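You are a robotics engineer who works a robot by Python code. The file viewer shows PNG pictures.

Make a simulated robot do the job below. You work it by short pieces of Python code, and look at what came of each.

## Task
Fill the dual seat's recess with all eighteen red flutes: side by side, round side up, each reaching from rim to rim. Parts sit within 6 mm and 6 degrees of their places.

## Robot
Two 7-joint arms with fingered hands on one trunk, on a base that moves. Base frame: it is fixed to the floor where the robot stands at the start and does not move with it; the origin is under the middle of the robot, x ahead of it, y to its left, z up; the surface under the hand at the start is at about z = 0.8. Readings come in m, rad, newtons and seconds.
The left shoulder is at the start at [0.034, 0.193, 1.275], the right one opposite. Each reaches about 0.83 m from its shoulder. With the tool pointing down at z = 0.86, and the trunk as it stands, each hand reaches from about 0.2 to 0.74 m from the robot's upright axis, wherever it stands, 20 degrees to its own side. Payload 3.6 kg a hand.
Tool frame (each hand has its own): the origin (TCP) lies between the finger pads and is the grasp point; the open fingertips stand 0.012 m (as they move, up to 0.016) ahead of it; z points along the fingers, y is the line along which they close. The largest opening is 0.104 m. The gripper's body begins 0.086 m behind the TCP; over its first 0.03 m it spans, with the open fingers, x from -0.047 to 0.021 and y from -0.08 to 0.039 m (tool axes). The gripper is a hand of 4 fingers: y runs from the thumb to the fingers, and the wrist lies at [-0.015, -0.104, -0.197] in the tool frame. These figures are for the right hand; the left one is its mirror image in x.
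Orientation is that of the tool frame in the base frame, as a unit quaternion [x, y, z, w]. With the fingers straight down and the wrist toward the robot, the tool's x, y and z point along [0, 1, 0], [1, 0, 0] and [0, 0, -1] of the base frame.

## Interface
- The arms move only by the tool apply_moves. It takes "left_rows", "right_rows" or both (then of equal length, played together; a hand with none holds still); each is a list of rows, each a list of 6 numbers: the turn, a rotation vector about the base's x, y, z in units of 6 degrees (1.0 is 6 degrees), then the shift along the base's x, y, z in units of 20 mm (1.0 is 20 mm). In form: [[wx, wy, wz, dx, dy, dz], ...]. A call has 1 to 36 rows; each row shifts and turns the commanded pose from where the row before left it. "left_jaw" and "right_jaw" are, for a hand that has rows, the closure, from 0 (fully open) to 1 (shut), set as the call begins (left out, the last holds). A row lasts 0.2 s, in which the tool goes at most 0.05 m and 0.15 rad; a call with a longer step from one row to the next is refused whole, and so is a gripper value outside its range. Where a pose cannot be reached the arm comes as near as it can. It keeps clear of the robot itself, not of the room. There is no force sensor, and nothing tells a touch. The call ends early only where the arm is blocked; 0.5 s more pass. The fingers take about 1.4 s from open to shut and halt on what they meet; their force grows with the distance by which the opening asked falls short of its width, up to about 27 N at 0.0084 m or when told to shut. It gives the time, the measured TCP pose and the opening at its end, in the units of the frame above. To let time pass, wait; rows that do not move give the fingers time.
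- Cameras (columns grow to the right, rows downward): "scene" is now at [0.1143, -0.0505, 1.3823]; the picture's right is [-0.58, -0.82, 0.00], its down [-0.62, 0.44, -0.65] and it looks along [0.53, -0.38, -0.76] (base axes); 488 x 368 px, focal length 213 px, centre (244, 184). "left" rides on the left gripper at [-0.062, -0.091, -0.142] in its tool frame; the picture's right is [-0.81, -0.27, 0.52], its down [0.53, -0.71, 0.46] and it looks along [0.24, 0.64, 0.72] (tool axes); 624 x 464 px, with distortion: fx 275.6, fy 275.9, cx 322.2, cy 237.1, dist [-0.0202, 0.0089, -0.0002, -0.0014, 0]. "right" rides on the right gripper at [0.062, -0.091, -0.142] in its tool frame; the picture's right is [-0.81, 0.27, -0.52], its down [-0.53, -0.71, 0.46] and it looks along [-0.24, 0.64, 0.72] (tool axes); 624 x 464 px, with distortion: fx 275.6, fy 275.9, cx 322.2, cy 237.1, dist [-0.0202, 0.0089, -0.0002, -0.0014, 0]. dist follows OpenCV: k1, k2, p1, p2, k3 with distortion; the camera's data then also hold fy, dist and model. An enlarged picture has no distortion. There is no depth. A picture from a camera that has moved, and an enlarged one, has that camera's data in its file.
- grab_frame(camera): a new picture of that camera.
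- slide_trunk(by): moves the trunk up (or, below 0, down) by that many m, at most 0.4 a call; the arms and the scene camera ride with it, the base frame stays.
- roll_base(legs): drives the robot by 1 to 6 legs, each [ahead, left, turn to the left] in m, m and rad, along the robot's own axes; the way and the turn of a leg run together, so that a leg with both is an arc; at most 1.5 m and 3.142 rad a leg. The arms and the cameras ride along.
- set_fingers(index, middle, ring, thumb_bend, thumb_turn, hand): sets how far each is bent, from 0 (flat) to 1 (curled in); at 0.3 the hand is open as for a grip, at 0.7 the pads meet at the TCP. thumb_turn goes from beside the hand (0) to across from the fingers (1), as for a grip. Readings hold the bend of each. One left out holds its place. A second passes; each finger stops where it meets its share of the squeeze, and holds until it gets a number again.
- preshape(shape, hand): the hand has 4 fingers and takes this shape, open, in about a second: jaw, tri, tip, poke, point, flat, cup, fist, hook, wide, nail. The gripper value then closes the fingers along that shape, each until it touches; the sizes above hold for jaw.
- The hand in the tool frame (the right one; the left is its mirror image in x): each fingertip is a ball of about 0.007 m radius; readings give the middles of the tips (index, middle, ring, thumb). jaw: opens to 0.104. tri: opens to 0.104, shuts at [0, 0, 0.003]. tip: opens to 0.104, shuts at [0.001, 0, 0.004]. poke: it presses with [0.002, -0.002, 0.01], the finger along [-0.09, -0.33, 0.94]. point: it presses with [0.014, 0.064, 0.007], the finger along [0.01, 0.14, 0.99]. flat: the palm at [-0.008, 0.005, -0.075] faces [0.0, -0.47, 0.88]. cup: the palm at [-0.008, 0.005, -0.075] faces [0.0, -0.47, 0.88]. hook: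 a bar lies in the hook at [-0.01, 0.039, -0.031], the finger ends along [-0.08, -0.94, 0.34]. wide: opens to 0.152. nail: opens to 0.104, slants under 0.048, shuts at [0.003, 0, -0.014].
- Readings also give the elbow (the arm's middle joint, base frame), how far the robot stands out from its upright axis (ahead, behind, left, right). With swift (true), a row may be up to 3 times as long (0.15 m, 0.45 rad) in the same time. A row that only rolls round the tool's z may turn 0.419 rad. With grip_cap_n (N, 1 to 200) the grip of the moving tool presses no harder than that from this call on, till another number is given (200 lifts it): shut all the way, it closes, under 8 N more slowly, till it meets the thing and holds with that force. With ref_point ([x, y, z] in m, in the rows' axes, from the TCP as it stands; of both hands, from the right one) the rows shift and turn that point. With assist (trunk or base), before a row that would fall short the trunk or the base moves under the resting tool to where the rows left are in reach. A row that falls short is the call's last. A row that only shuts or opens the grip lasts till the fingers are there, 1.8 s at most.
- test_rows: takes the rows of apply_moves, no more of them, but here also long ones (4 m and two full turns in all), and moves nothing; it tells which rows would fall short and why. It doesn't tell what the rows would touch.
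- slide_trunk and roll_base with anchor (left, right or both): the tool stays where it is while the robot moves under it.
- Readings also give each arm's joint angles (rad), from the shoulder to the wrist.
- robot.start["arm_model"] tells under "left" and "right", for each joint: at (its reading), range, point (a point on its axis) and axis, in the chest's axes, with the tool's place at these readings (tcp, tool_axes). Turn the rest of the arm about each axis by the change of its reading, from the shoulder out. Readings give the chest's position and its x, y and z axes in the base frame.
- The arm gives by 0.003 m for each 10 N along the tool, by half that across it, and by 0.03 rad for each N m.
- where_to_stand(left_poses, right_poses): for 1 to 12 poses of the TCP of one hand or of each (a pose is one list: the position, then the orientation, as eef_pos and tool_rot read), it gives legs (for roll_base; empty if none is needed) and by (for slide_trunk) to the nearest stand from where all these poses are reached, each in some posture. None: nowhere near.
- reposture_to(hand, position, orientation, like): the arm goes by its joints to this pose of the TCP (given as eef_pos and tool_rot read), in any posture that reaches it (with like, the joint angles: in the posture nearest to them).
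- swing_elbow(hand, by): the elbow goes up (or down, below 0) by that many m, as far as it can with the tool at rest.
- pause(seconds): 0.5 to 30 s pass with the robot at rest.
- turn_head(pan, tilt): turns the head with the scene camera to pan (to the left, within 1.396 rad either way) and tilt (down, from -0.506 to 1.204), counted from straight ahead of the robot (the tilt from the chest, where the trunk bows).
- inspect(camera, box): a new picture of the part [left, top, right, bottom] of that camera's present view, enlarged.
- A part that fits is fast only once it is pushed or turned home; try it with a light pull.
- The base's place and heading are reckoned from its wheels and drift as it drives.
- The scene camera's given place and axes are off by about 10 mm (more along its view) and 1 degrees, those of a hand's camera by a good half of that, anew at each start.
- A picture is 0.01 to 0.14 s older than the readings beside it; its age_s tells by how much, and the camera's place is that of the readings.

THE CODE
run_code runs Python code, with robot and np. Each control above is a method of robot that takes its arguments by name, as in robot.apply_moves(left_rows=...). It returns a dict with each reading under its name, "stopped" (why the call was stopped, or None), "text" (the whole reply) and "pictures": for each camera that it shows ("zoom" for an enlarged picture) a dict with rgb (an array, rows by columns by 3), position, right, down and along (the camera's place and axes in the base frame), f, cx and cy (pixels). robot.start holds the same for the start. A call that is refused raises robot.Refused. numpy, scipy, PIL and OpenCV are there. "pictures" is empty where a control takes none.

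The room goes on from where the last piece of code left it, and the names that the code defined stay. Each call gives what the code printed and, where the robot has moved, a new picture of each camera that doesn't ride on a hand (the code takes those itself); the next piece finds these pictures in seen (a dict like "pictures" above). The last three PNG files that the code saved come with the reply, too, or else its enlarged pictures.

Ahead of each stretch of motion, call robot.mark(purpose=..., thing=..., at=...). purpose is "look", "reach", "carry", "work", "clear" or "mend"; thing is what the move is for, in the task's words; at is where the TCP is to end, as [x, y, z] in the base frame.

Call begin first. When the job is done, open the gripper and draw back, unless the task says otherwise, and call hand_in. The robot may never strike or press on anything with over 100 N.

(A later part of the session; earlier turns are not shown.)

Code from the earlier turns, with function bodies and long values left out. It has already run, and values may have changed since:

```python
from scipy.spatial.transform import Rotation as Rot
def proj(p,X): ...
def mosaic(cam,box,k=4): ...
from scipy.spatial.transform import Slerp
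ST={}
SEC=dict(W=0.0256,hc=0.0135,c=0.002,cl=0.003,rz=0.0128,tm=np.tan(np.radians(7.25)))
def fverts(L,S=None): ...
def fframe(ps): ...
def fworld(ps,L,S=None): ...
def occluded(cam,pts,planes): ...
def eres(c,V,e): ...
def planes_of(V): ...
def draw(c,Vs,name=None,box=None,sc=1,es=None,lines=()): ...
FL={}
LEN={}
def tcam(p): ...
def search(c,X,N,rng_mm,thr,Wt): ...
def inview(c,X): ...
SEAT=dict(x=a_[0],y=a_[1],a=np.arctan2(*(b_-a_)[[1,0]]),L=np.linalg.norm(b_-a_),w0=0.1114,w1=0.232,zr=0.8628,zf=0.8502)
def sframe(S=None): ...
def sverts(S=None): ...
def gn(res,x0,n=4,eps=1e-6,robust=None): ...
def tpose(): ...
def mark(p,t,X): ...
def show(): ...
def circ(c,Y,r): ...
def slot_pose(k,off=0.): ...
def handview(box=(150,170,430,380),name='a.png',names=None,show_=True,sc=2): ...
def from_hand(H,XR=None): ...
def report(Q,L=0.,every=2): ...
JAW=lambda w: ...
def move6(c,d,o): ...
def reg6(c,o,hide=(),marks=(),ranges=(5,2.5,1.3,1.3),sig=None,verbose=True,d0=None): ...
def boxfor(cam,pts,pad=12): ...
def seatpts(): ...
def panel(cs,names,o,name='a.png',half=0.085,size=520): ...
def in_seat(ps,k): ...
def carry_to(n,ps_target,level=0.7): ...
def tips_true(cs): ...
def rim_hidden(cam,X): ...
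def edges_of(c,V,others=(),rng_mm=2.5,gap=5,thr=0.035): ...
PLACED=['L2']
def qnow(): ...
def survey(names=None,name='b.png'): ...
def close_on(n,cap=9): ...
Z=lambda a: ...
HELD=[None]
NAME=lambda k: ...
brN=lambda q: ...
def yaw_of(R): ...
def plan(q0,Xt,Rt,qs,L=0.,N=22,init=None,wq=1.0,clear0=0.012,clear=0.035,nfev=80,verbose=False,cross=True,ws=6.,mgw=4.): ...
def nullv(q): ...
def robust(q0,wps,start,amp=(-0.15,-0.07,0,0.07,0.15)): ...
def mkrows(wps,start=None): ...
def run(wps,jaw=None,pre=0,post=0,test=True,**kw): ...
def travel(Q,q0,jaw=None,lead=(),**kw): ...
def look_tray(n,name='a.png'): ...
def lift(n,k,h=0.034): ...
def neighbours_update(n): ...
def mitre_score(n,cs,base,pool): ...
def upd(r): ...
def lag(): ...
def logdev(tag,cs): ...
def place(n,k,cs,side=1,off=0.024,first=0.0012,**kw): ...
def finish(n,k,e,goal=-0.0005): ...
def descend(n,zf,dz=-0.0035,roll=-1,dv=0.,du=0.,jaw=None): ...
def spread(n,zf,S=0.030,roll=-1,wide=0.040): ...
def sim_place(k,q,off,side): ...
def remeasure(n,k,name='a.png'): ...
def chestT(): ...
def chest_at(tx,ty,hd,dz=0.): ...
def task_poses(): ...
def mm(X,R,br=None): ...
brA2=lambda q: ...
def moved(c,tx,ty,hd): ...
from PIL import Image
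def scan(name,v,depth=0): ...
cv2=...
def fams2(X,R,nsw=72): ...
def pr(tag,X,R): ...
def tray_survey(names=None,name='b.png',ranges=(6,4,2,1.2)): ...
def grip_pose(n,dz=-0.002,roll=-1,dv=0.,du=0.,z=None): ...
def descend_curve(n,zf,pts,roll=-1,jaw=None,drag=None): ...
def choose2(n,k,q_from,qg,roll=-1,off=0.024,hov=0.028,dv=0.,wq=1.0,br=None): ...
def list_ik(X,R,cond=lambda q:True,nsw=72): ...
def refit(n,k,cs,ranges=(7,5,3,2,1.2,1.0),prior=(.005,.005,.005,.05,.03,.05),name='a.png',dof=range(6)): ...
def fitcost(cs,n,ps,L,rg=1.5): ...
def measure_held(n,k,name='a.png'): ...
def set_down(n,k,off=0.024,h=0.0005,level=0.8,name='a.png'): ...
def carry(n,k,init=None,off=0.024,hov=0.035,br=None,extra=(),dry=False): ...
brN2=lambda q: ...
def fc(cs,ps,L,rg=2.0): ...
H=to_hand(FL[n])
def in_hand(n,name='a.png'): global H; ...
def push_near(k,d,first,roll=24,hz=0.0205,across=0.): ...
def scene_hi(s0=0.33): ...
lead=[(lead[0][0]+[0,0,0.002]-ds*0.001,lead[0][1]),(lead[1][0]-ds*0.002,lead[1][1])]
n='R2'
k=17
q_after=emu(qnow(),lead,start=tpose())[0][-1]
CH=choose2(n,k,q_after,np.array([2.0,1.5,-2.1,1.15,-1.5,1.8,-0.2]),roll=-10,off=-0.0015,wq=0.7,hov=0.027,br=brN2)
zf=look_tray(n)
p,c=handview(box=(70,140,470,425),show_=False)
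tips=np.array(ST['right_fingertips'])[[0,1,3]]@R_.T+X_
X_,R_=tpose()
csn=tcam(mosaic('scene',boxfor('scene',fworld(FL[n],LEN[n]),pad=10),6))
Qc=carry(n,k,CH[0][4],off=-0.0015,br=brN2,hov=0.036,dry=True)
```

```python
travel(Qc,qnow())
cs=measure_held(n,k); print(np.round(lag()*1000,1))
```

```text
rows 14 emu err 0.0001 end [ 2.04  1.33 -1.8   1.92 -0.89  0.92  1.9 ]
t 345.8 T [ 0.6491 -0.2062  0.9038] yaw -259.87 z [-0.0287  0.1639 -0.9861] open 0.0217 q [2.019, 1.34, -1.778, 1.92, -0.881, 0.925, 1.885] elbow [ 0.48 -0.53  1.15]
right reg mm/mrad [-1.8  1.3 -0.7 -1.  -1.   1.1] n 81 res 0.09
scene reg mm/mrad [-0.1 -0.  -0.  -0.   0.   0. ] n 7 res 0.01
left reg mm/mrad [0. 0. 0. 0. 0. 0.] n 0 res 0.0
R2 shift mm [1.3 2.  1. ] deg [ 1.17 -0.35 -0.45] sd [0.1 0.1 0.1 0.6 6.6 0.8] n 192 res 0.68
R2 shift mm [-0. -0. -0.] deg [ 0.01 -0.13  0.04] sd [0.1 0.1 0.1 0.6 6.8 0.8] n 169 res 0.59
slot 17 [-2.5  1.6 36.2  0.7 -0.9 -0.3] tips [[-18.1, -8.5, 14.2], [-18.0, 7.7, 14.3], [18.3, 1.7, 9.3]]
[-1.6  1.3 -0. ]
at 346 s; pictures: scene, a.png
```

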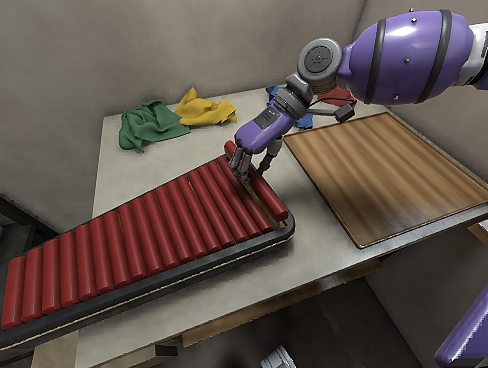

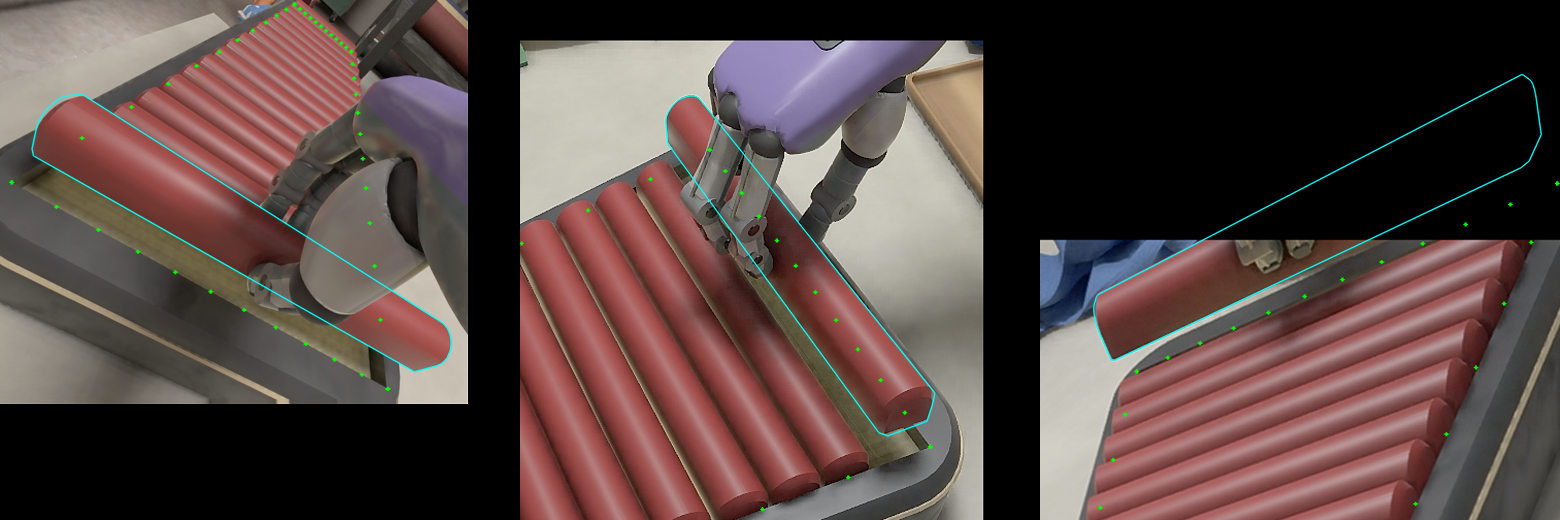

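```python
_fverts=fverts
SEC['cv']=SEC['c']
def fverts(L,S=None):
    S=S or SEC; W=S['W']; a=np.linspace(0,np.pi,17)
    v=np.r_[W/2,W/2*np.cos(a),-W/2]; w=np.r_[0,S['hc']+S['rz']*np.sin(a),0]; Hh=S['hc']+S['rz']
    v2=v*(1-2*S.get('cv',S['c'])/W); w2=w*(1-S['c']/Hh); out=[]
    for s in (1,-1):
        out.append(np.stack([s*(L/2+v*S['tm']-S['cl']),v,w],1)); out.append(np.stack([s*(L/2+v2*S['tm']),v2,w2],1))
    return np.concatenate(out)
def views17():
    o=slot_pose(17)[:3]+[0,0,0.015]; pts=np.r_[fworld(FL[n],LEN[n]),fworld(slot_pose(17),0.26),fworld(slot_pose(13),0.22)]
    sc_=tcam(mosaic('scene',boxfor('scene',pts,pad=8),6)); sc_['d']=np.zeros(6)
    r_=reg6(tcam(mosaic('right',boxfor('right',np.r_[pts,seatpts()],pad=10),3)),o,hide=[n],marks=PLACED[-6:])
    l_=reg6(tcam(mosaic('left',boxfor('left',np.r_[pts,seatpts()],pad=8),4)),o,hide=[n],marks=PLACED[-8:],d0=[0.001,0.0001,0,0,0.0004,0.0001])
    return [r_,sc_,l_]
cs=views17(); e=refit(n,k,cs,ranges=(3,2,1.2),prior=(.003,.003,.003,.05,.015,.04),name=None)
def endcrops(cs,name='a.png',half=0.03,size=380):
    V=fworld(FL[n],LEN[n]); o_,Rf=fframe(np.r_[FL[n],0,0][:6]); SV=sverts(); rows=[]
    for s in (1,-1):
        cen=o_+Rf@[s*LEN[n]/2,0,0.005]; row=[]
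        for c in cs:
            u=proj(c,cen[None])[0]; hp=half*c['f']/((cen-c['position'])@c['along']); sc=size/(2*hp)
            M=np.array([[sc,0,size/2-sc*u[0]],[0,sc,size/2-sc*u[1]]]); im=cv2.warpAffine((255*(c['rgb']/255.)**0.7).astype(np.uint8),M,(size,size),flags=cv2.INTER_CUBIC)
            uv=proj(c,V)@M[:,:2].T+M[:,2]; hull=cv2.convexHull(uv.astype(np.float32))[:,0]
            cv2.polylines(im,[np.round(hull*16).astype(np.int32)],True,(0,255,255),1,cv2.LINE_AA,4)
            o,ds,ns=sframe(); S=SEAT
            rim=np.array([o+ds*a+ns*b*(S['w0']+(S['w1']-S['w0'])*a/S['L'])/2+[0,0,S['zr']] for a,b in((0.42,1),(S['L'],1),(S['L'],-1),(0.42,-1))])
            for i in range(3):
                for t in np.linspace(0,1,40 if i==1 else 10):
                    q=proj(c,(rim[i]*(1-t)+rim[i+1]*t)[None])[0]@M[:,:2].T+M[:,2]
                    if abs(q).max()<2000: cv2.circle(im,tuple(np.round(q*16).astype(int)),20,(0,255,0),-1,cv2.LINE_AA,4)
            row.append(im)
        rows.append(np.concatenate(row,1))
    Image.fromarray(np.concatenate(rows,0)).save(name)
endcrops(cs,size=450)
```

```text
right reg mm/mrad [-2.1  1.5 -1.2  2.5  0.6  1.6] n 171 res 0.21
left reg mm/mrad [ 0.9  0.7 -0.   0.5  0.5  0.6] n 386 res 0.16
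R2 shift mm [ 0.5  0.5 -0.4] deg [ 0.19 -1.53 -0.39] sd [0.1 0.1 0.1 0.5 6.1 0.7] n 203 res 0.68
R2 shift mm [ 0.1  0.1 -0.1] deg [ 0.01 -0.5   0.02] sd [0.1 0.1 0.  0.5 6.1 0.7] n 186 res 0.63
slot 17 [-3.   2.2 35.8  0.9 -3.  -0.6] tips [[-17.8, -9.3, 14.2], [-17.7, 6.9, 14.3], [18.5, 0.9, 9.3]]
at 346 s; pictures: a.png
```

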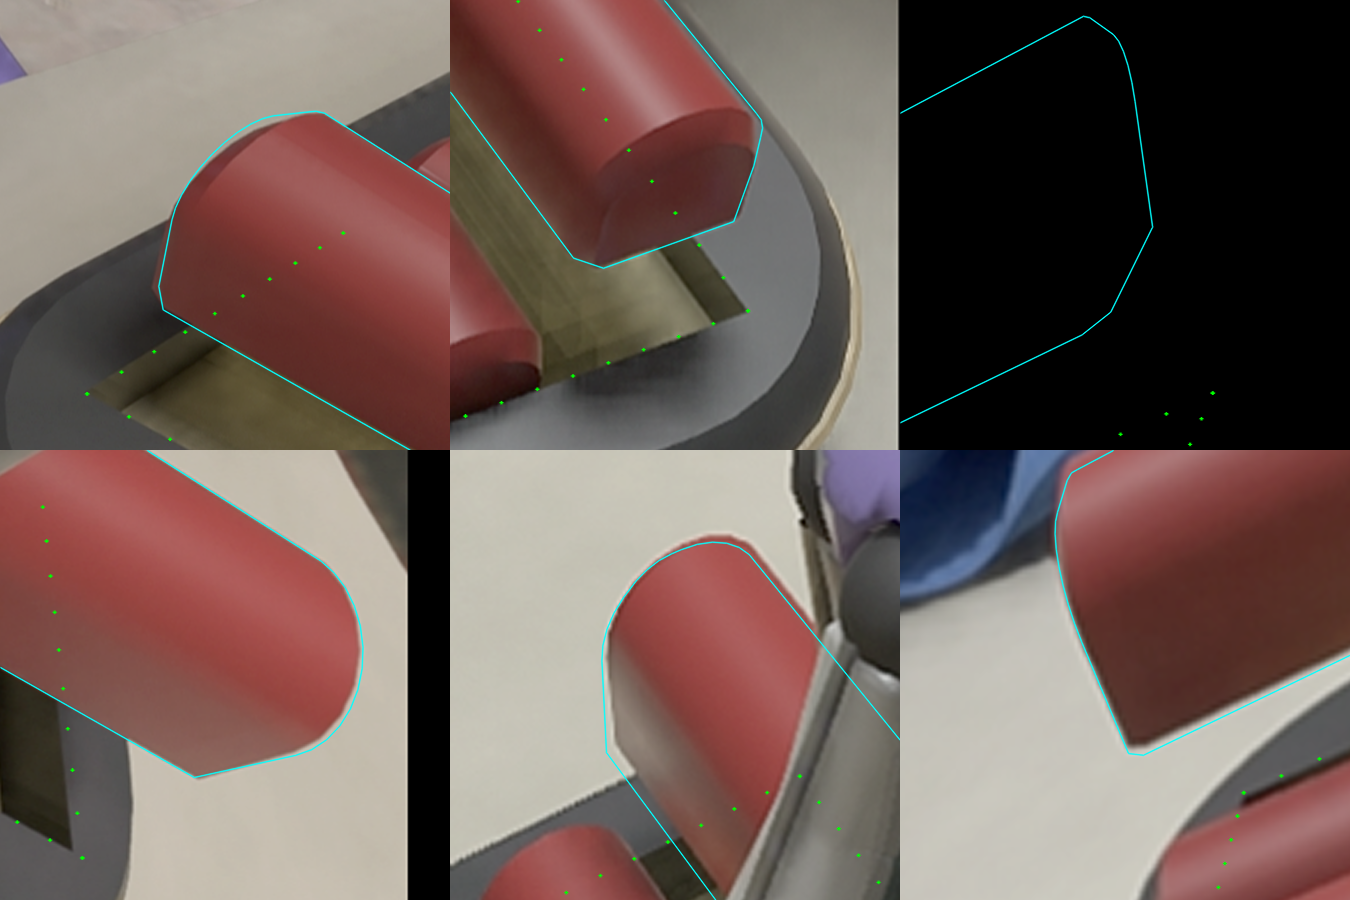

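```python
def rimV():
    o,ds,ns=sframe(); S=SEAT
    P=lambda a,b,z:o+ds*a+ns*b*(S['w0']+(S['w1']-S['w0'])*a/S['L'])/2+[0,0,z]
    return np.array([P(a,b,z) for z in (S['zr'],S['zf']) for a,b in((S['L']-0.028,1),(S['L'],1),(S['L'],-1),(S['L']-0.028,-1))])
def hand_hidden(c,X):
    """points hidden by the right hand's own fingers (rough capsules)"""
    X_,R_=tpose(); t=np.array(ST['right_fingertips']); B_=[]
    for tip,base,r0,r1 in ((t[0],[0.008,0.045,-0.04],0.011,0.014),(t[1],[-0.01,0.045,-0.04],0.011,0.014),(t[3],[0,-0.05,-0.05],0.012,0.02),([0,-0.045,-0.05],[0,-0.04,-0.09],0.022,0.035),([0,0.045,-0.04],[-0.01,0.02,-0.08],0.022,0.03),([-0.01,0.01,-0.08],[-0.012,-0.04,-0.125],0.038,0.04)):
        for f in np.linspace(0,1,7): B_.append((X_+R_@(np.array(tip)*(1-f)+np.array(base)*f),r0+(r1-r0)*f))
    D=X-c['position']; l=np.linalg.norm(D,axis=1); D=D/l[:,None]; hid=np.zeros(len(X),bool)
    for cen,r in B_:
        a=D@(cen-c['position']); hid|=(np.linalg.norm(c['position']+D*a[:,None]-cen,axis=1)<r)&(a<l+r)&(a>0)
    return hid
def rim_edges(c,others,rg):
    V=rimV(); I=[];J=[];T=[];N=[]; cen=slot_pose(17)[:3]
    for i in (0,1,2):
        e_=V[i+1]-V[i]; nin=np.cross([0,0,1],e_); nin/=np.linalg.norm(nin); nin*=np.sign(nin@(cen-V[i])); dist=nin@(c['position']-V[i])
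        for o_ in ([0] if dist<0 else [0,4] if dist>0.05 else [4]):
            t=np.linspace(0.06,0.94,16) if i!=1 else np.linspace(0.01,0.99,70); X=V[i+o_]*(1-t[:,None])+V[i+1+o_]*t[:,None]
            ok=inview(c,X)&~hand_hidden(c,X)
            if o_: ok&=~rim_hidden(c['position'],X+nin*0.0005+[0,0,0.0005]-np.array([0,0,0.001]))
            for pl in others:
                for dd in (0,0.0015,-0.0015): ok&=~occluded(c['position'],X+nin*dd,pl)
            if not ok.any(): continue
            t,X=t[ok],X[ok]; u0=proj(c,X); tt=proj(c,X+e_*0.002)-u0; nn=tt[:,::-1]*[1,-1]/np.linalg.norm(tt,axis=1)[:,None]
            I+=[i+o_]*len(t);J+=[i+1+o_]*len(t);T+=list(t);N+=list(nn)
    if len(I)<3: return None
    I,J,T,N=map(np.array,(I,J,T,N)); X=V[I]*(1-T[:,None])+V[J]*T[:,None]; Tg,pk,w,sc=search(c,X,N,rg,0.03,np.ones(len(I)))
    if pk.sum()<3: return None
    return dict(I=I[pk],J=J[pk],T=T[pk,None],N=N[pk],Tg=Tg[pk],w=w[pk],sc=sc[pk])
def sub(e_,ok): return {k_:v[ok] for k_,v in e_.items()}
def joint17(cs,shape=False,ranges=(2.5,1.5,1.2,1.0),rollprior=0.02,roll0=None):
    o=slot_pose(17)[:3]+[0,0,0.015]; ps0=np.r_[FL[n],0,0][:6].copy(); keys=['cv','c','cl']
    if roll0 is not None: ps0[4]=roll0
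    x=np.r_[np.r_[FL[n],0,0][:6],np.zeros(18),[SEC[a] for a in keys],LEN[n]]; x0=x.copy(); x0[:6]=ps0
    sig=np.r_[.003,.003,.003,.05,rollprior,.04, [.002]*3,[.006]*3, [.0002]*3,[.0003]*3, [.0005]*3,[.001]*3, np.full(4,0.002 if shape else 1e-6)]
    VP={m:fworld(FL[m],LEN[m]) for m in PLACED}; PLn={m:planes_of(VP[m]) for m in PLACED}; RV=rimV()
    def model(x): return fworld(x[:6],x[27],dict(SEC,**dict(zip(keys,x[24:27]))))
    for rg in ranges:
        V=model(x); pl=planes_of(V); E=[]
        for i,c in enumerate(cs):
            c2=move6(c,x[6+6*i:12+6*i],o); e_=edges_of(c2,V,[PLn[m] for m in PLACED[-3:]],rg,gap=4)
            if e_:
                Xe=V[e_['I']]*(1-e_['T'])+V[e_['J']]*e_['T']; e_=sub(e_,~hand_hidden(c2,Xe))
                if len(e_['I']): E.append((i,None,e_,'f'))
            e_=rim_edges(c2,[pl,PLn[PLACED[-1]]],rg)
            if e_: E.append((i,RV,e_,'rim'))
            if i!=1:
                for m in PLACED[::-1][:10]:
                    e_=edges_of(c2,VP[m],[pl]+[PLn[a] for a in PLACED if a!=m],rg,gap=8)
                    if e_:
                        Xe=VP[m][e_['I']]*(1-e_['T'])+VP[m][e_['J']]*e_['T']; e_=sub(e_,~hand_hidden(c2,Xe)); e_['w']=e_['w']*0.5
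                        if len(e_['I']): E.append((i,VP[m],e_,'mark'))
        m_=sum(len(a[2]['I']) for a in E)
        def res(x):
            V=model(x); cc=[move6(c,x[6+6*i:12+6*i],o) for i,c in enumerate(cs)]
            return np.concatenate([eres(cc[i],V if W_ is None else W_,e_) for i,W_,e_,_ in E]+[2*(x-x0)/sig])
        x,sd,r_=gn(res,x,n=2,robust=m_)
    st={}; j=0
    for i,W_,e_,tag in E:
        st.setdefault((cs[i]['cam'],tag),[]).extend(abs(r_[j:j+len(e_['I'])])); j+=len(e_['I'])
    print({k_:(len(v),round(float(np.median(v)),2)) for k_,v in st.items()})
    out=[]
    for i,c in enumerate(cs):
        q=move6(c,x[6+6*i:12+6*i],o); q['d']=c['d']+x[6+6*i:12+6*i]; out.append(q)
    FL[n]=x[:6].copy(); print('cam d',[np.round(q['d']*1000,1).tolist() for q in out]); print('shape',np.round(x[24:]*1000,2),'pose',in_seat(FL[n],17),'sd',np.round(sd[:6]*1000,2))
    return out,x
cs2,x=joint17(cs,roll0=0.); cs2,x=joint17(cs2,shape=True,ranges=(1.5,1.2,1.0),roll0=0.)
SEC_old=dict(SEC); LEN_old=LEN[n]; SEC.update(dict(zip(['cv','c','cl'],x[24:27]))); LEN[n]=x[27]
endcrops(cs2,size=450)
```

```text
{('right', 'f'): (59, 1.09), ('right', 'rim'): (53, 0.11), ('right', 'mark'): (246, 0.11), ('scene', 'f'): (64, 0.23), ('scene', 'rim'): (22, 0.17), ('left', 'f'): (44, 0.31), ('left', 'rim'): (11, 0.94), ('left', 'mark'): (438, 0.08)}
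cam d [[-1.9, 1.7, -1.3, 2.7, 1.0, 2.2], [0.1, 0.0, 0.1, -0.0, -0.0, -0.0], [0.9, 0.7, 0.0, 0.4, 0.6, 0.8]]
shape [  2.67   2.67   2.86 226.56] pose [-1.8  2.8 35.8  0.5  0.1 -0.3] sd [0.08 0.12 0.07 0.89 6.6  0.83]
{('right', 'f'): (72, 0.34), ('right', 'rim'): (59, 0.13), ('right', 'mark'): (248, 0.1), ('scene', 'f'): (77, 0.2), ('scene', 'rim'): (24, 0.17), ('left', 'f'): (40, 0.33), ('left', 'rim'): (16, 0.74), ('left', 'mark'): (422, 0.13)}
cam d [[-1.7, 1.7, -1.2, 2.1, 2.8, 2.7], [0.1, 0.1, 0.1, -0.0, -0.0, 0.0], [0.9, 0.8, 0.1, -0.1, 0.5, 0.8]]
shape [  1.75   4.42   3.36 226.32] pose [-2.1  2.6 36.2  0.6  0.5 -0.2] sd [0.11 0.11 0.08 1.05 6.43 0.95]
at 346 s; pictures: a.png
```

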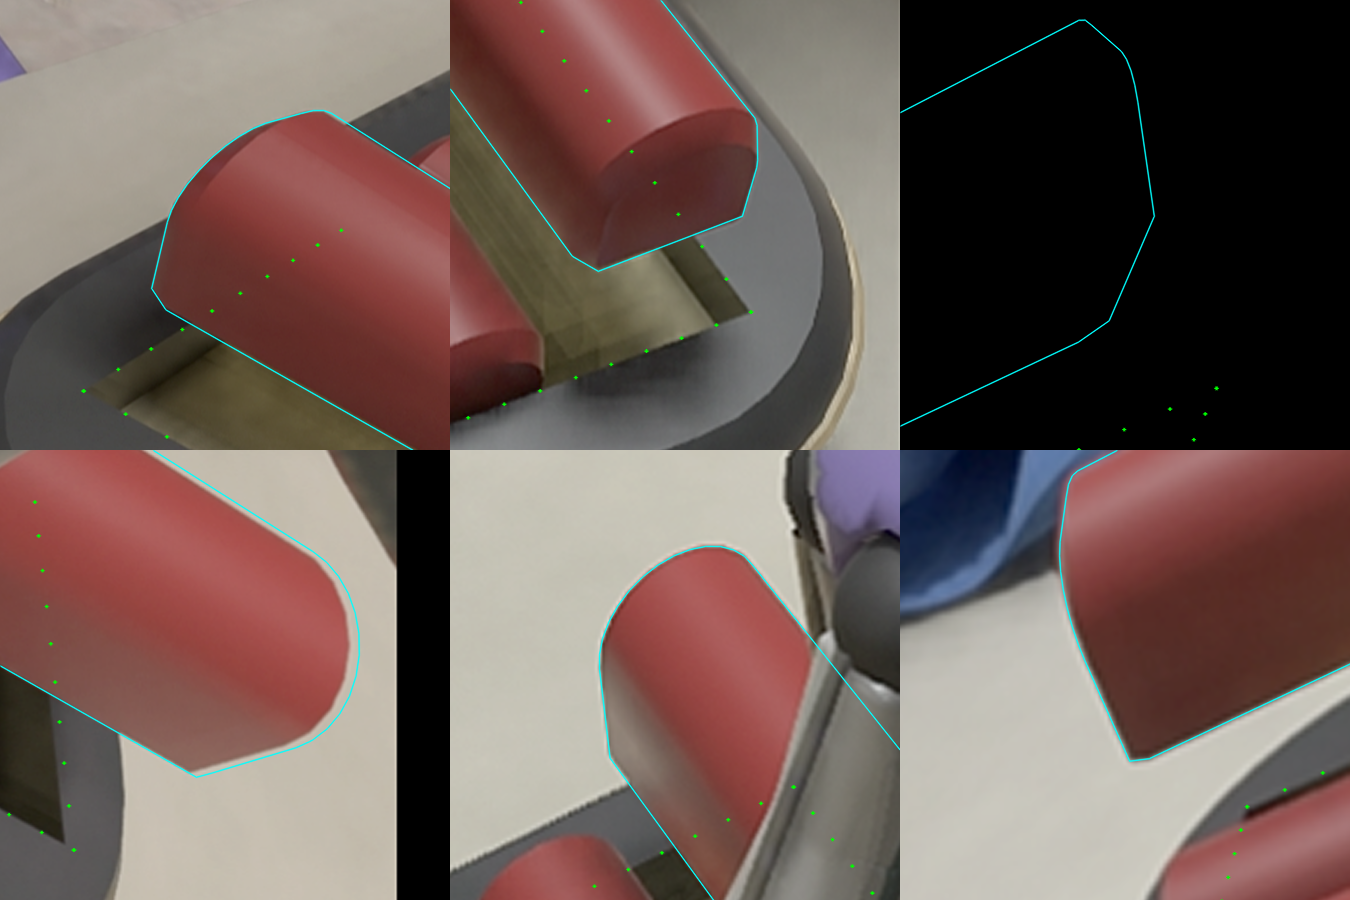

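```python
def target17(u,across,h,yaw=-0.1,pitch=-5.0,roll=0.):
    o,ds,ns=sframe(); s=slot_pose(17,u); return np.r_[s[:3]+ns*across+[0,0,h],s[3]+np.radians(yaw),np.radians(roll),np.radians(pitch)]
def clear17():
    o,ds,ns=sframe(); S=SEAT; o_,Rf=fframe(FL[n]); out={}
    nb=FL[PLACED[-1]]; on,Rn=fframe(nb)
    for nm_,s in (('far',-1),('near',1)):
        Pc=o_+Rf@[s*LEN[n]/2,0,0]; z=Pc[2]-S['zf']; up=max(0,S['zr']-Pc[2]); Pr=Pc+Rf[:,2]*up
        a=(Pr-o)@ds; half=(S['w0']+(S['w1']-S['w0'])*a/S['L'])/2
        out[nm_]=dict(z=z,end=half-abs((Pr-o)@ns),wall=S['L']-a-SEC['W']/2,nb=(Pr-on)@Rn[:,1]-SEC['W'])
    print({k_:{a:round(float(b)*1000,1) for a,b in v.items()} for k_,v in out.items()}); return out
def look17(tg,name='a.png'):
    FL[n]=tg.copy(); cs=views17(); cs,x=joint17(cs,ranges=(4,2.5,1.5,1.2,1.0),roll0=tg[4]); clear17()
    o,ds,ns=sframe(); t_=tips_true(cs)-slot_pose(17)[:3]; print('tips from slot',np.round(np.c_[t_@ds,t_@ns,t_[:,2]]*1000,1).tolist(),'lag',np.round(lag()*1000,1))
    if name: endcrops(cs,name,size=450)
    return cs
tg=target17(-0.0015,-0.0003,0.0250); X,R=carry_to(n,tg,1.0); X_,R_=tpose(); sl=Slerp([0,1],Rot.from_matrix([R_,R]))
mark('carry',NAME(k),X-[0,0,0.005])
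run([(X_+(X-X_)*[1,1,0.6],sl(0.7).as_matrix()),(X,R)])
cs=look17(tg)
```

```text
t 346.6 T [ 0.6471 -0.2075  0.8939] yaw -260.75 z [-0.1054  0.1567 -0.982 ] open 0.0214 q [2.018, 1.302, -1.827, 1.855, -0.827, 0.946, 1.878] elbow [ 0.49 -0.52  1.15]
right reg mm/mrad [-1.4  0.4 -1.1  2.3  1.6  0.4] n 162 res 0.13
left reg mm/mrad [ 1.   0.1 -0.5  0.3  0.7 -0. ] n 379 res 0.13
{('right', 'f'): (74, 0.21), ('right', 'rim'): (43, 0.29), ('right', 'mark'): (289, 0.09), ('scene', 'f'): (66, 0.25), ('scene', 'rim'): (22, 0.31), ('left', 'f'): (31, 0.27), ('left', 'mark'): (455, 0.07)}
cam d [[-1.7, 0.7, -1.1, 1.5, 0.4, -0.8], [0.1, 0.1, -0.0, -0.0, 0.0, -0.0], [1.1, 0.2, -0.4, 0.2, 0.7, 0.2]]
shape [  1.75   4.42   3.36 226.32] pose [-0.4  0.1 24.7  0.4 -0.7 -4.3] sd [0.08 0.1  0.07 0.82 6.59 0.87]
{'far': {'z': 16.2, 'end': 1.0, 'wall': 1.7, 'nb': 1.9}, 'near': {'z': 33.1, 'end': 1.4, 'wall': 0.0, 'nb': 4.7}}
tips from slot [[-17.9, -8.0, 40.2], [-19.5, 7.6, 40.7], [17.4, 0.3, 35.0]] lag [-0.6  1.3 -1.4]
at 347 s; pictures: scene, a.png
```

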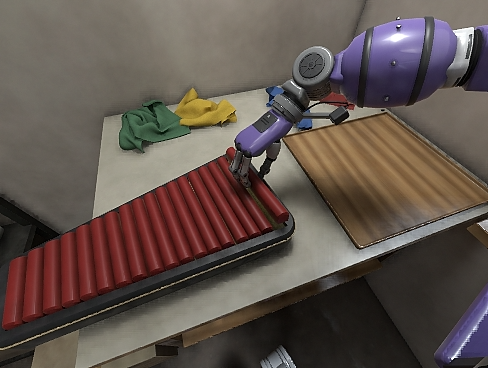

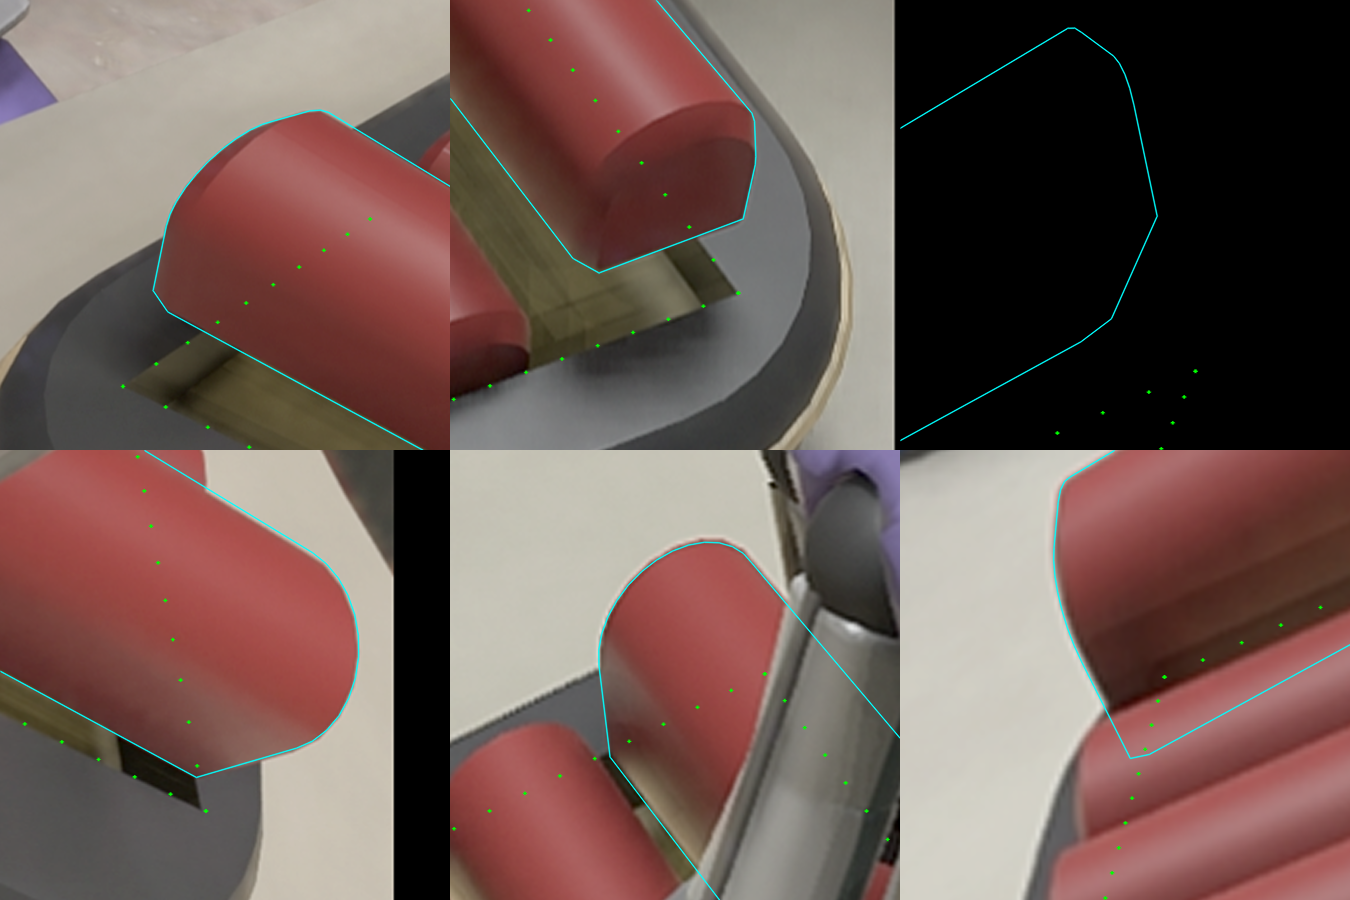

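```python
tg=target17(-0.0014,-0.0002,0.0195,yaw=-0.15,pitch=-4.9,roll=-0.5); X,R=carry_to(n,tg,1.0); X_,R_=tpose()
run([(X_+(X-X_)*[1,1,0.35],R),(X,R)])
cs=look17(tg)
```

```text
t 347.4 T [ 0.6479 -0.2061  0.8882] yaw -261.29 z [-0.1151  0.1503 -0.9819] open 0.0214 q [2.007, 1.293, -1.831, 1.85, -0.829, 0.934, 1.888] elbow [ 0.49 -0.52  1.15]
right reg mm/mrad [-0.4  1.5 -1.   1.4  0.6  0.3] n 178 res 0.15
left reg mm/mrad [ 1.  -0.  -0.5  0.2  0.7 -0. ] n 373 res 0.12
{('right', 'f'): (81, 0.28), ('right', 'rim'): (46, 0.22), ('right', 'mark'): (286, 0.09), ('scene', 'f'): (67, 0.28), ('scene', 'rim'): (18, 0.28), ('left', 'f'): (26, 0.21), ('left', 'mark'): (453, 0.07)}
cam d [[-0.7, 1.8, -1.1, 1.0, -0.4, -1.3], [0.1, 0.1, -0.0, -0.0, 0.0, 0.0], [1.1, 0.0, -0.4, 0.1, 0.7, 0.2]]
shape [  1.75   4.42   3.36 226.32] pose [-2.2 -0.7 18.8 -0.3 -0.7 -5.1] sd [0.07 0.11 0.07 0.86 6.86 0.86]
{'far': {'z': 8.7, 'end': 1.5, 'wall': 2.1, 'nb': 1.5}, 'near': {'z': 28.9, 'end': 0.4, 'wall': 3.2, 'nb': 1.5}}
tips from slot [[-20.1, -5.6, 34.5], [-21.7, 10.1, 34.8], [15.2, 2.3, 29.4]] lag [-1.6  0.6 -0.6]
at 347 s; pictures: scene, a.png
```

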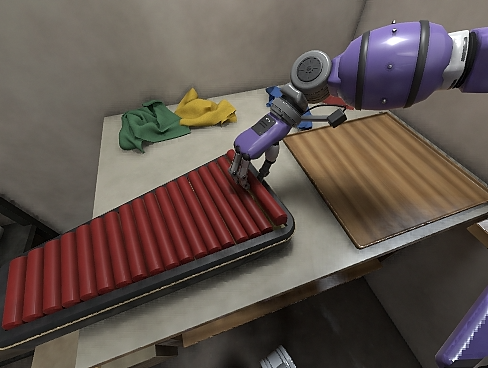

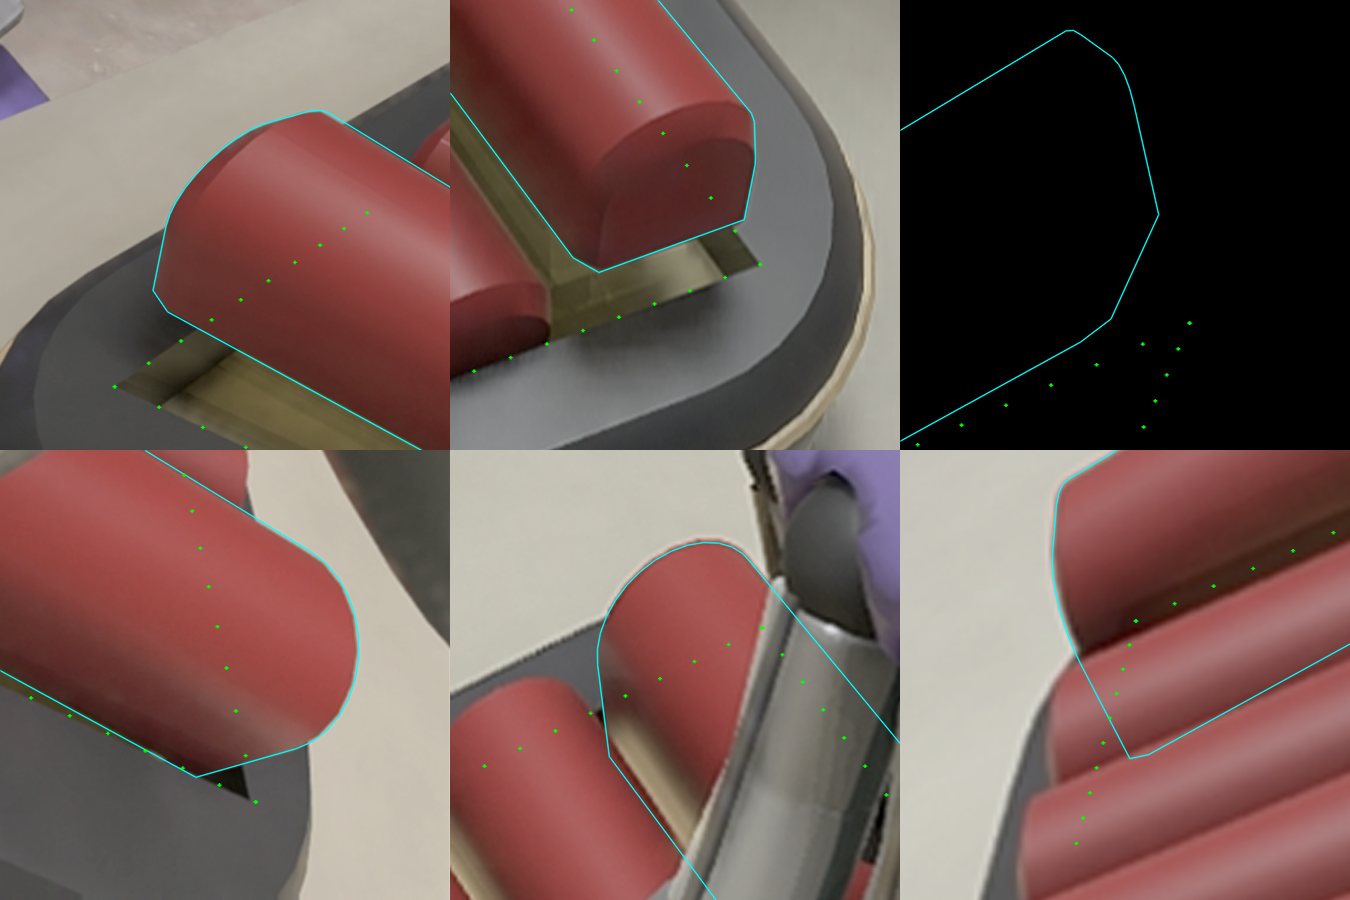

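```python
X_,R_=tpose(); o,ds,ns=sframe(); mv=ns*0.0020+ds*0.0008+[0,0,0.0006]
tg=FL[n].copy(); tg[:3]+=mv*0.8
run([(X_+mv,R_)])
cs=look17(tg)
```

```text
t 347.9 T [ 0.6481 -0.2063  0.8871] yaw -261.28 z [-0.1156  0.1522 -0.9816] open 0.0207 q [2.005, 1.29, -1.829, 1.841, -0.826, 0.939, 1.881] elbow [ 0.49 -0.52  1.15]
right reg mm/mrad [-0.6  0.2 -2.2  1.5  1.   0.2] n 181 res 0.14
left reg mm/mrad [ 1.  -0.  -0.4  0.2  0.7  0.1] n 365 res 0.12
{('right', 'f'): (80, 0.25), ('right', 'rim'): (46, 0.22), ('right', 'mark'): (285, 0.09), ('scene', 'f'): (69, 0.25), ('scene', 'rim'): (19, 0.32), ('left', 'f'): (24, 0.19), ('left', 'mark'): (454, 0.07)}
cam d [[-0.8, 0.4, -2.3, 0.6, 0.6, -1.1], [0.1, 0.1, -0.0, -0.0, 0.0, 0.0], [1.1, 0.1, -0.4, 0.1, 0.7, 0.2]]
shape [  1.75   4.42   3.36 226.32] pose [-1.5  1.  18.6 -1.  -1.3 -5.4] sd [0.07 0.11 0.07 0.85 6.85 0.85]
{'far': {'z': 7.9, 'end': 0.1, 'wall': 0.2, 'nb': 3.4}, 'near': {'z': 29.3, 'end': 2.0, 'wall': 3.7, 'nb': 1.1}}
tips from slot [[-18.5, -5.8, 32.3], [-19.7, 11.1, 31.9], [15.9, 0.6, 27.6]] lag [0.2 0.5 1.3]
at 348 s; pictures: scene, a.png
```

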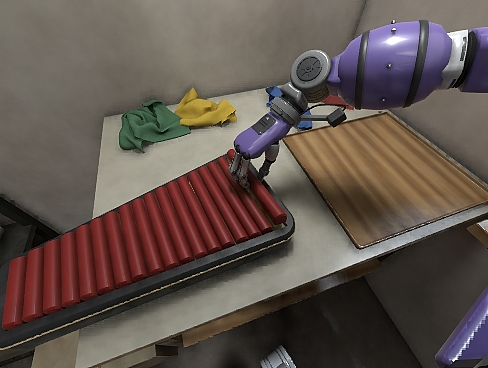

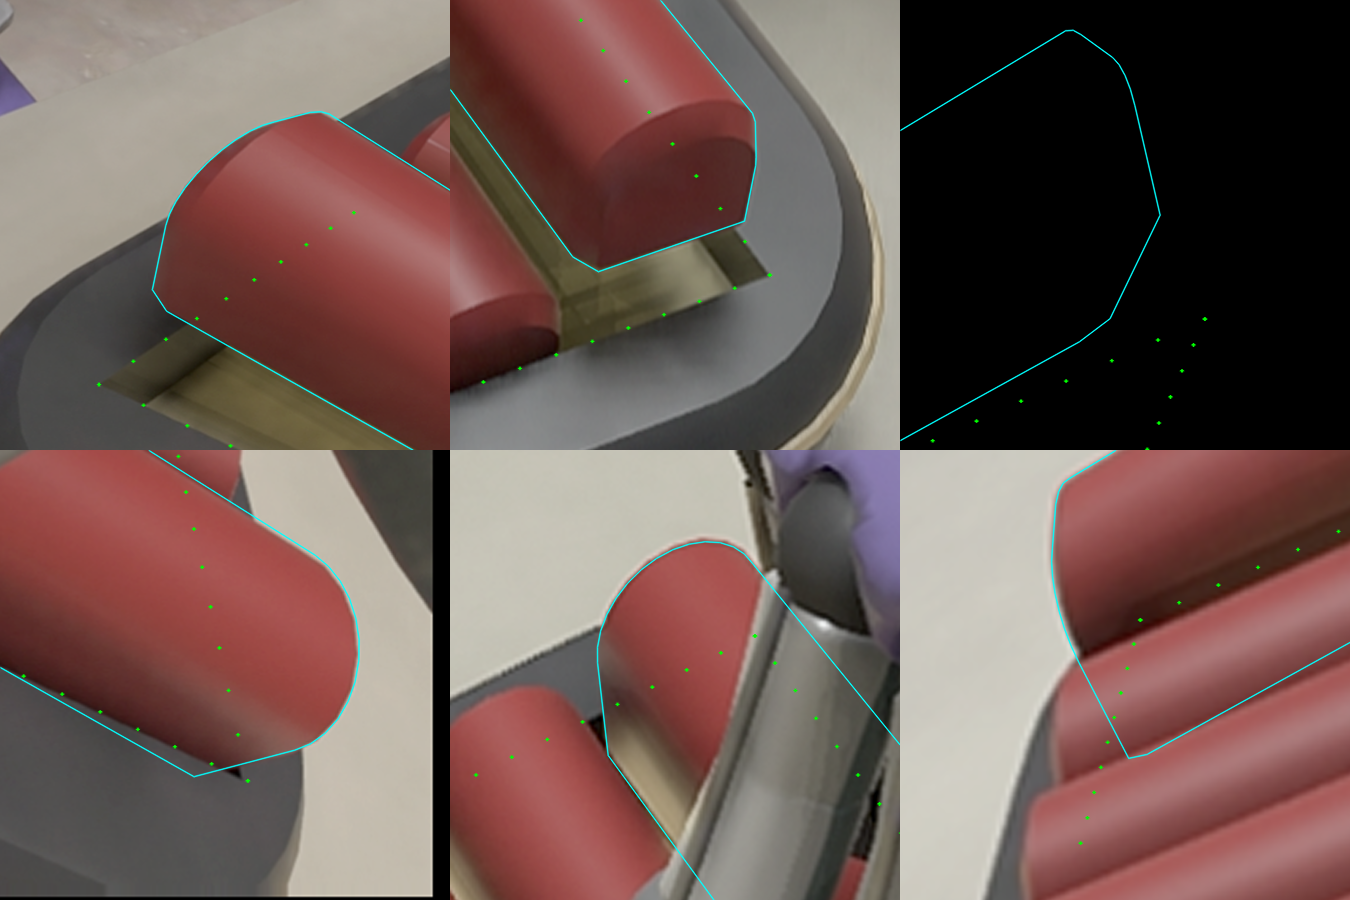

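```python
X_,R_=tpose(); d=cs[0]['d']; oo=slot_pose(17)[:3]+[0,0,0.015]; Rd=Rot.from_rotvec(d[3:]).as_matrix()
Xt=oo+Rd@(X_-oo)+d[:3]; Rt=Rd@R_; o_,Rf=fframe(FL[n]); print('H now',Rt.T@(o_-Xt),'H at pick',H[0],ST['right_fingertips'])
tips=np.array(ST['right_fingertips'])[[0,1,3]]@Rt.T+Xt
ims=[]
for c in cs:
    cen=tips[:2].mean(0); u=proj(c,cen[None])[0]; size=480; hp=0.035*c['f']/((cen-c['position'])@c['along']); sc=size/(2*hp)
    M=np.array([[sc,0,size/2-sc*u[0]],[0,sc,size/2-sc*u[1]]]); im=cv2.warpAffine((255*(c['rgb']/255.)**0.6).astype(np.uint8),M,(size,size),flags=cv2.INTER_CUBIC)
    for t in tips:
        q=proj(c,t[None])[0]@M[:,:2].T+M[:,2]; r=0.0074*c['f']/((t-c['position'])@c['along'])*sc; cv2.circle(im,tuple(np.round(q).astype(int)),int(r),(0,255,0),1,cv2.LINE_AA)
    ims.append(im)
Image.fromarray(np.concatenate(ims,1)).save('a.png')
on,Rn=fframe(FL['L4']); t_=(tips-on)@Rn-[0,0,0.0156]; print(np.round(t_*1000,1),np.round(np.hypot(t_[:,1],t_[:,2])*1000,1))
```

```text
H now [-0.0007 -0.0022  0.0145] H at pick [ 0.0018 -0.0042  0.0158] [[0.0076, 0.0166, 0.0046], [-0.0092, 0.0183, 0.0037], [-0.0263, -0.0045, -0.0661], [0.0002, -0.0179, 0.0028]]
[[  6.2  10.4  16.7]
 [-10.7   9.1  16.3]
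 [ -0.3  44.8  12. ]] [19.7 18.7 46.4]
at 348 s; pictures: a.png
```

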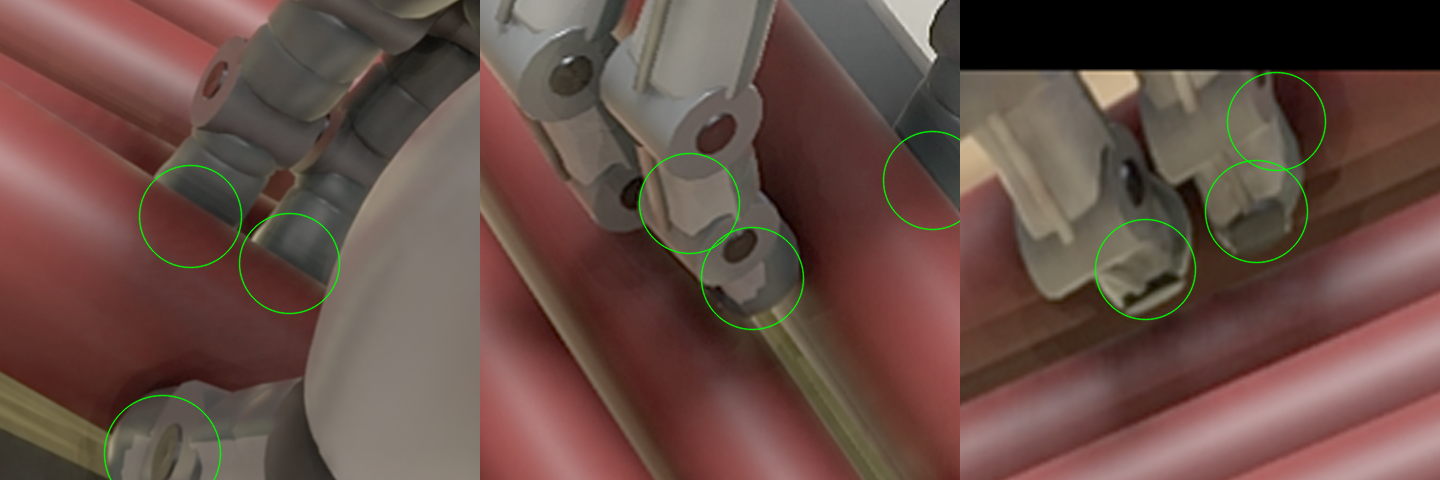

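```python
X_,R_=tpose(); o,ds,ns=sframe(); mv=ns*0.0002+[0,0,0.0017]
tg=FL[n].copy(); tg[:3]+=mv
run([(X_+mv,Z(0.2)@R_)])
cs=look17(tg)
```

```text
t 348.5 T [ 0.6484 -0.2076  0.8893] yaw -260.81 z [-0.1181  0.1511 -0.9814] open 0.0207 q [2.009, 1.288, -1.826, 1.841, -0.826, 0.949, 1.88] elbow [ 0.49 -0.52  1.15]
right reg mm/mrad [-0.8  1.5 -0.9  3.2  1.7 -0.2] n 170 res 0.14
left reg mm/mrad [ 1.  -0.  -0.4  0.2  0.6 -0. ] n 370 res 0.11
{('right', 'f'): (76, 0.22), ('right', 'rim'): (46, 0.21), ('right', 'mark'): (284, 0.08), ('scene', 'f'): (68, 0.33), ('scene', 'rim'): (21, 0.27), ('left', 'f'): (26, 0.32), ('left', 'rim'): (3, 1.56), ('left', 'mark'): (454, 0.08)}
cam d [[-1.1, 1.8, -1.1, 2.9, 1.0, -1.7], [0.1, 0.1, -0.0, -0.0, 0.0, -0.0], [1.1, 0.1, -0.4, 0.0, 0.6, 0.2]]
shape [  1.75   4.42   3.36 226.32] pose [-1.4  0.7 20.8 -0.8 -1.5 -5.3] sd [0.07 0.11 0.07 0.89 6.67 0.85]
{'far': {'z': 10.3, 'end': 0.5, 'wall': 0.4, 'nb': 3.1}, 'near': {'z': 31.3, 'end': 1.8, 'wall': 3.2, 'nb': 1.5}}
tips from slot [[-18.6, -5.9, 35.7], [-19.9, 10.9, 35.3], [15.8, 0.7, 31.0]] lag [0.2 1.8 0.6]
at 348 s; pictures: scene, a.png
```

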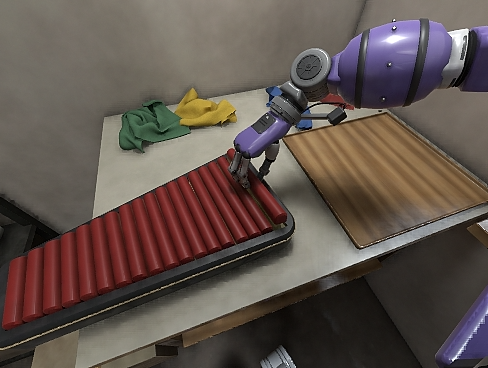

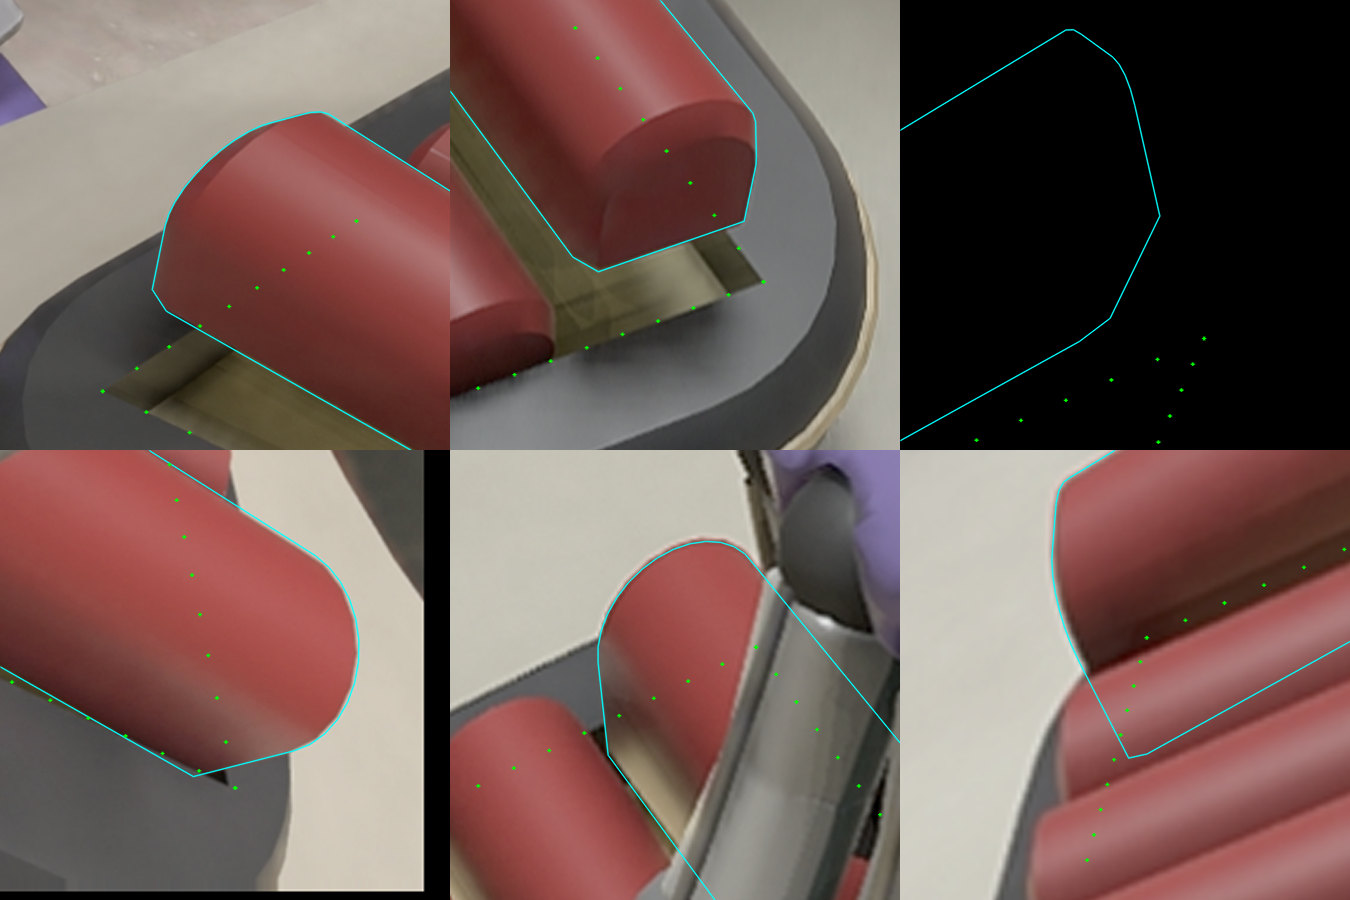

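```python
mark('carry',NAME(k),tpose()[0])
upd(robot.apply_moves(right_rows=[[0.]*6],right_jaw=JAW(0.027))); show()
tg=target17(-0.0014,0.0,0.0,yaw=-0.5,pitch=0.)
cs=look17(tg); panel(cs[:2],[n],FL[n][:3],'b.png',half=0.135,size=760)
```

```text
t 349.8 T [ 0.6485 -0.2074  0.8894] yaw -260.81 z [-0.1181  0.1511 -0.9814] open 0.0257 q [2.009, 1.288, -1.826, 1.84, -0.824, 0.949, 1.88] elbow [ 0.49 -0.52  1.15]
right reg mm/mrad [-0.8  1.3 -0.8  3.7  1.9 -0. ] n 194 res 0.13
left reg mm/mrad [ 0.9 -0.  -0.4 -0.1  0.4 -0.1] n 376 res 0.15
{('right', 'f'): (61, 0.12), ('right', 'rim'): (36, 0.07), ('right', 'mark'): (311, 0.11), ('scene', 'f'): (35, 0.13), ('scene', 'rim'): (42, 0.09), ('left', 'f'): (21, 0.14), ('left', 'mark'): (431, 0.08)}
cam d [[-1.2, 2.1, -1.4, 4.0, 0.9, -0.7], [-0.0, 0.1, -0.1, 0.0, 0.0, -0.0], [0.9, -0.1, -0.4, -0.2, 0.5, -0.1]]
shape [  1.75   4.42   3.36 226.32] pose [-3.7  0.2  0.1  0.   0.1 -0.1] sd [0.11 0.17 0.07 0.91 9.58 1.04]
{'far': {'z': -0.1, 'end': 0.3, 'wall': 4.2, 'nb': -0.6}, 'near': {'z': 0.3, 'end': 0.7, 'wall': 4.0, 'nb': 0.7}}
tips from slot [[-22.6, -6.8, 37.1], [-22.5, 10.7, 34.6], [19.7, 1.0, 29.6]] lag [-0.   1.5  0.1]
at 350 s; pictures: scene, a.png, b.png
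```

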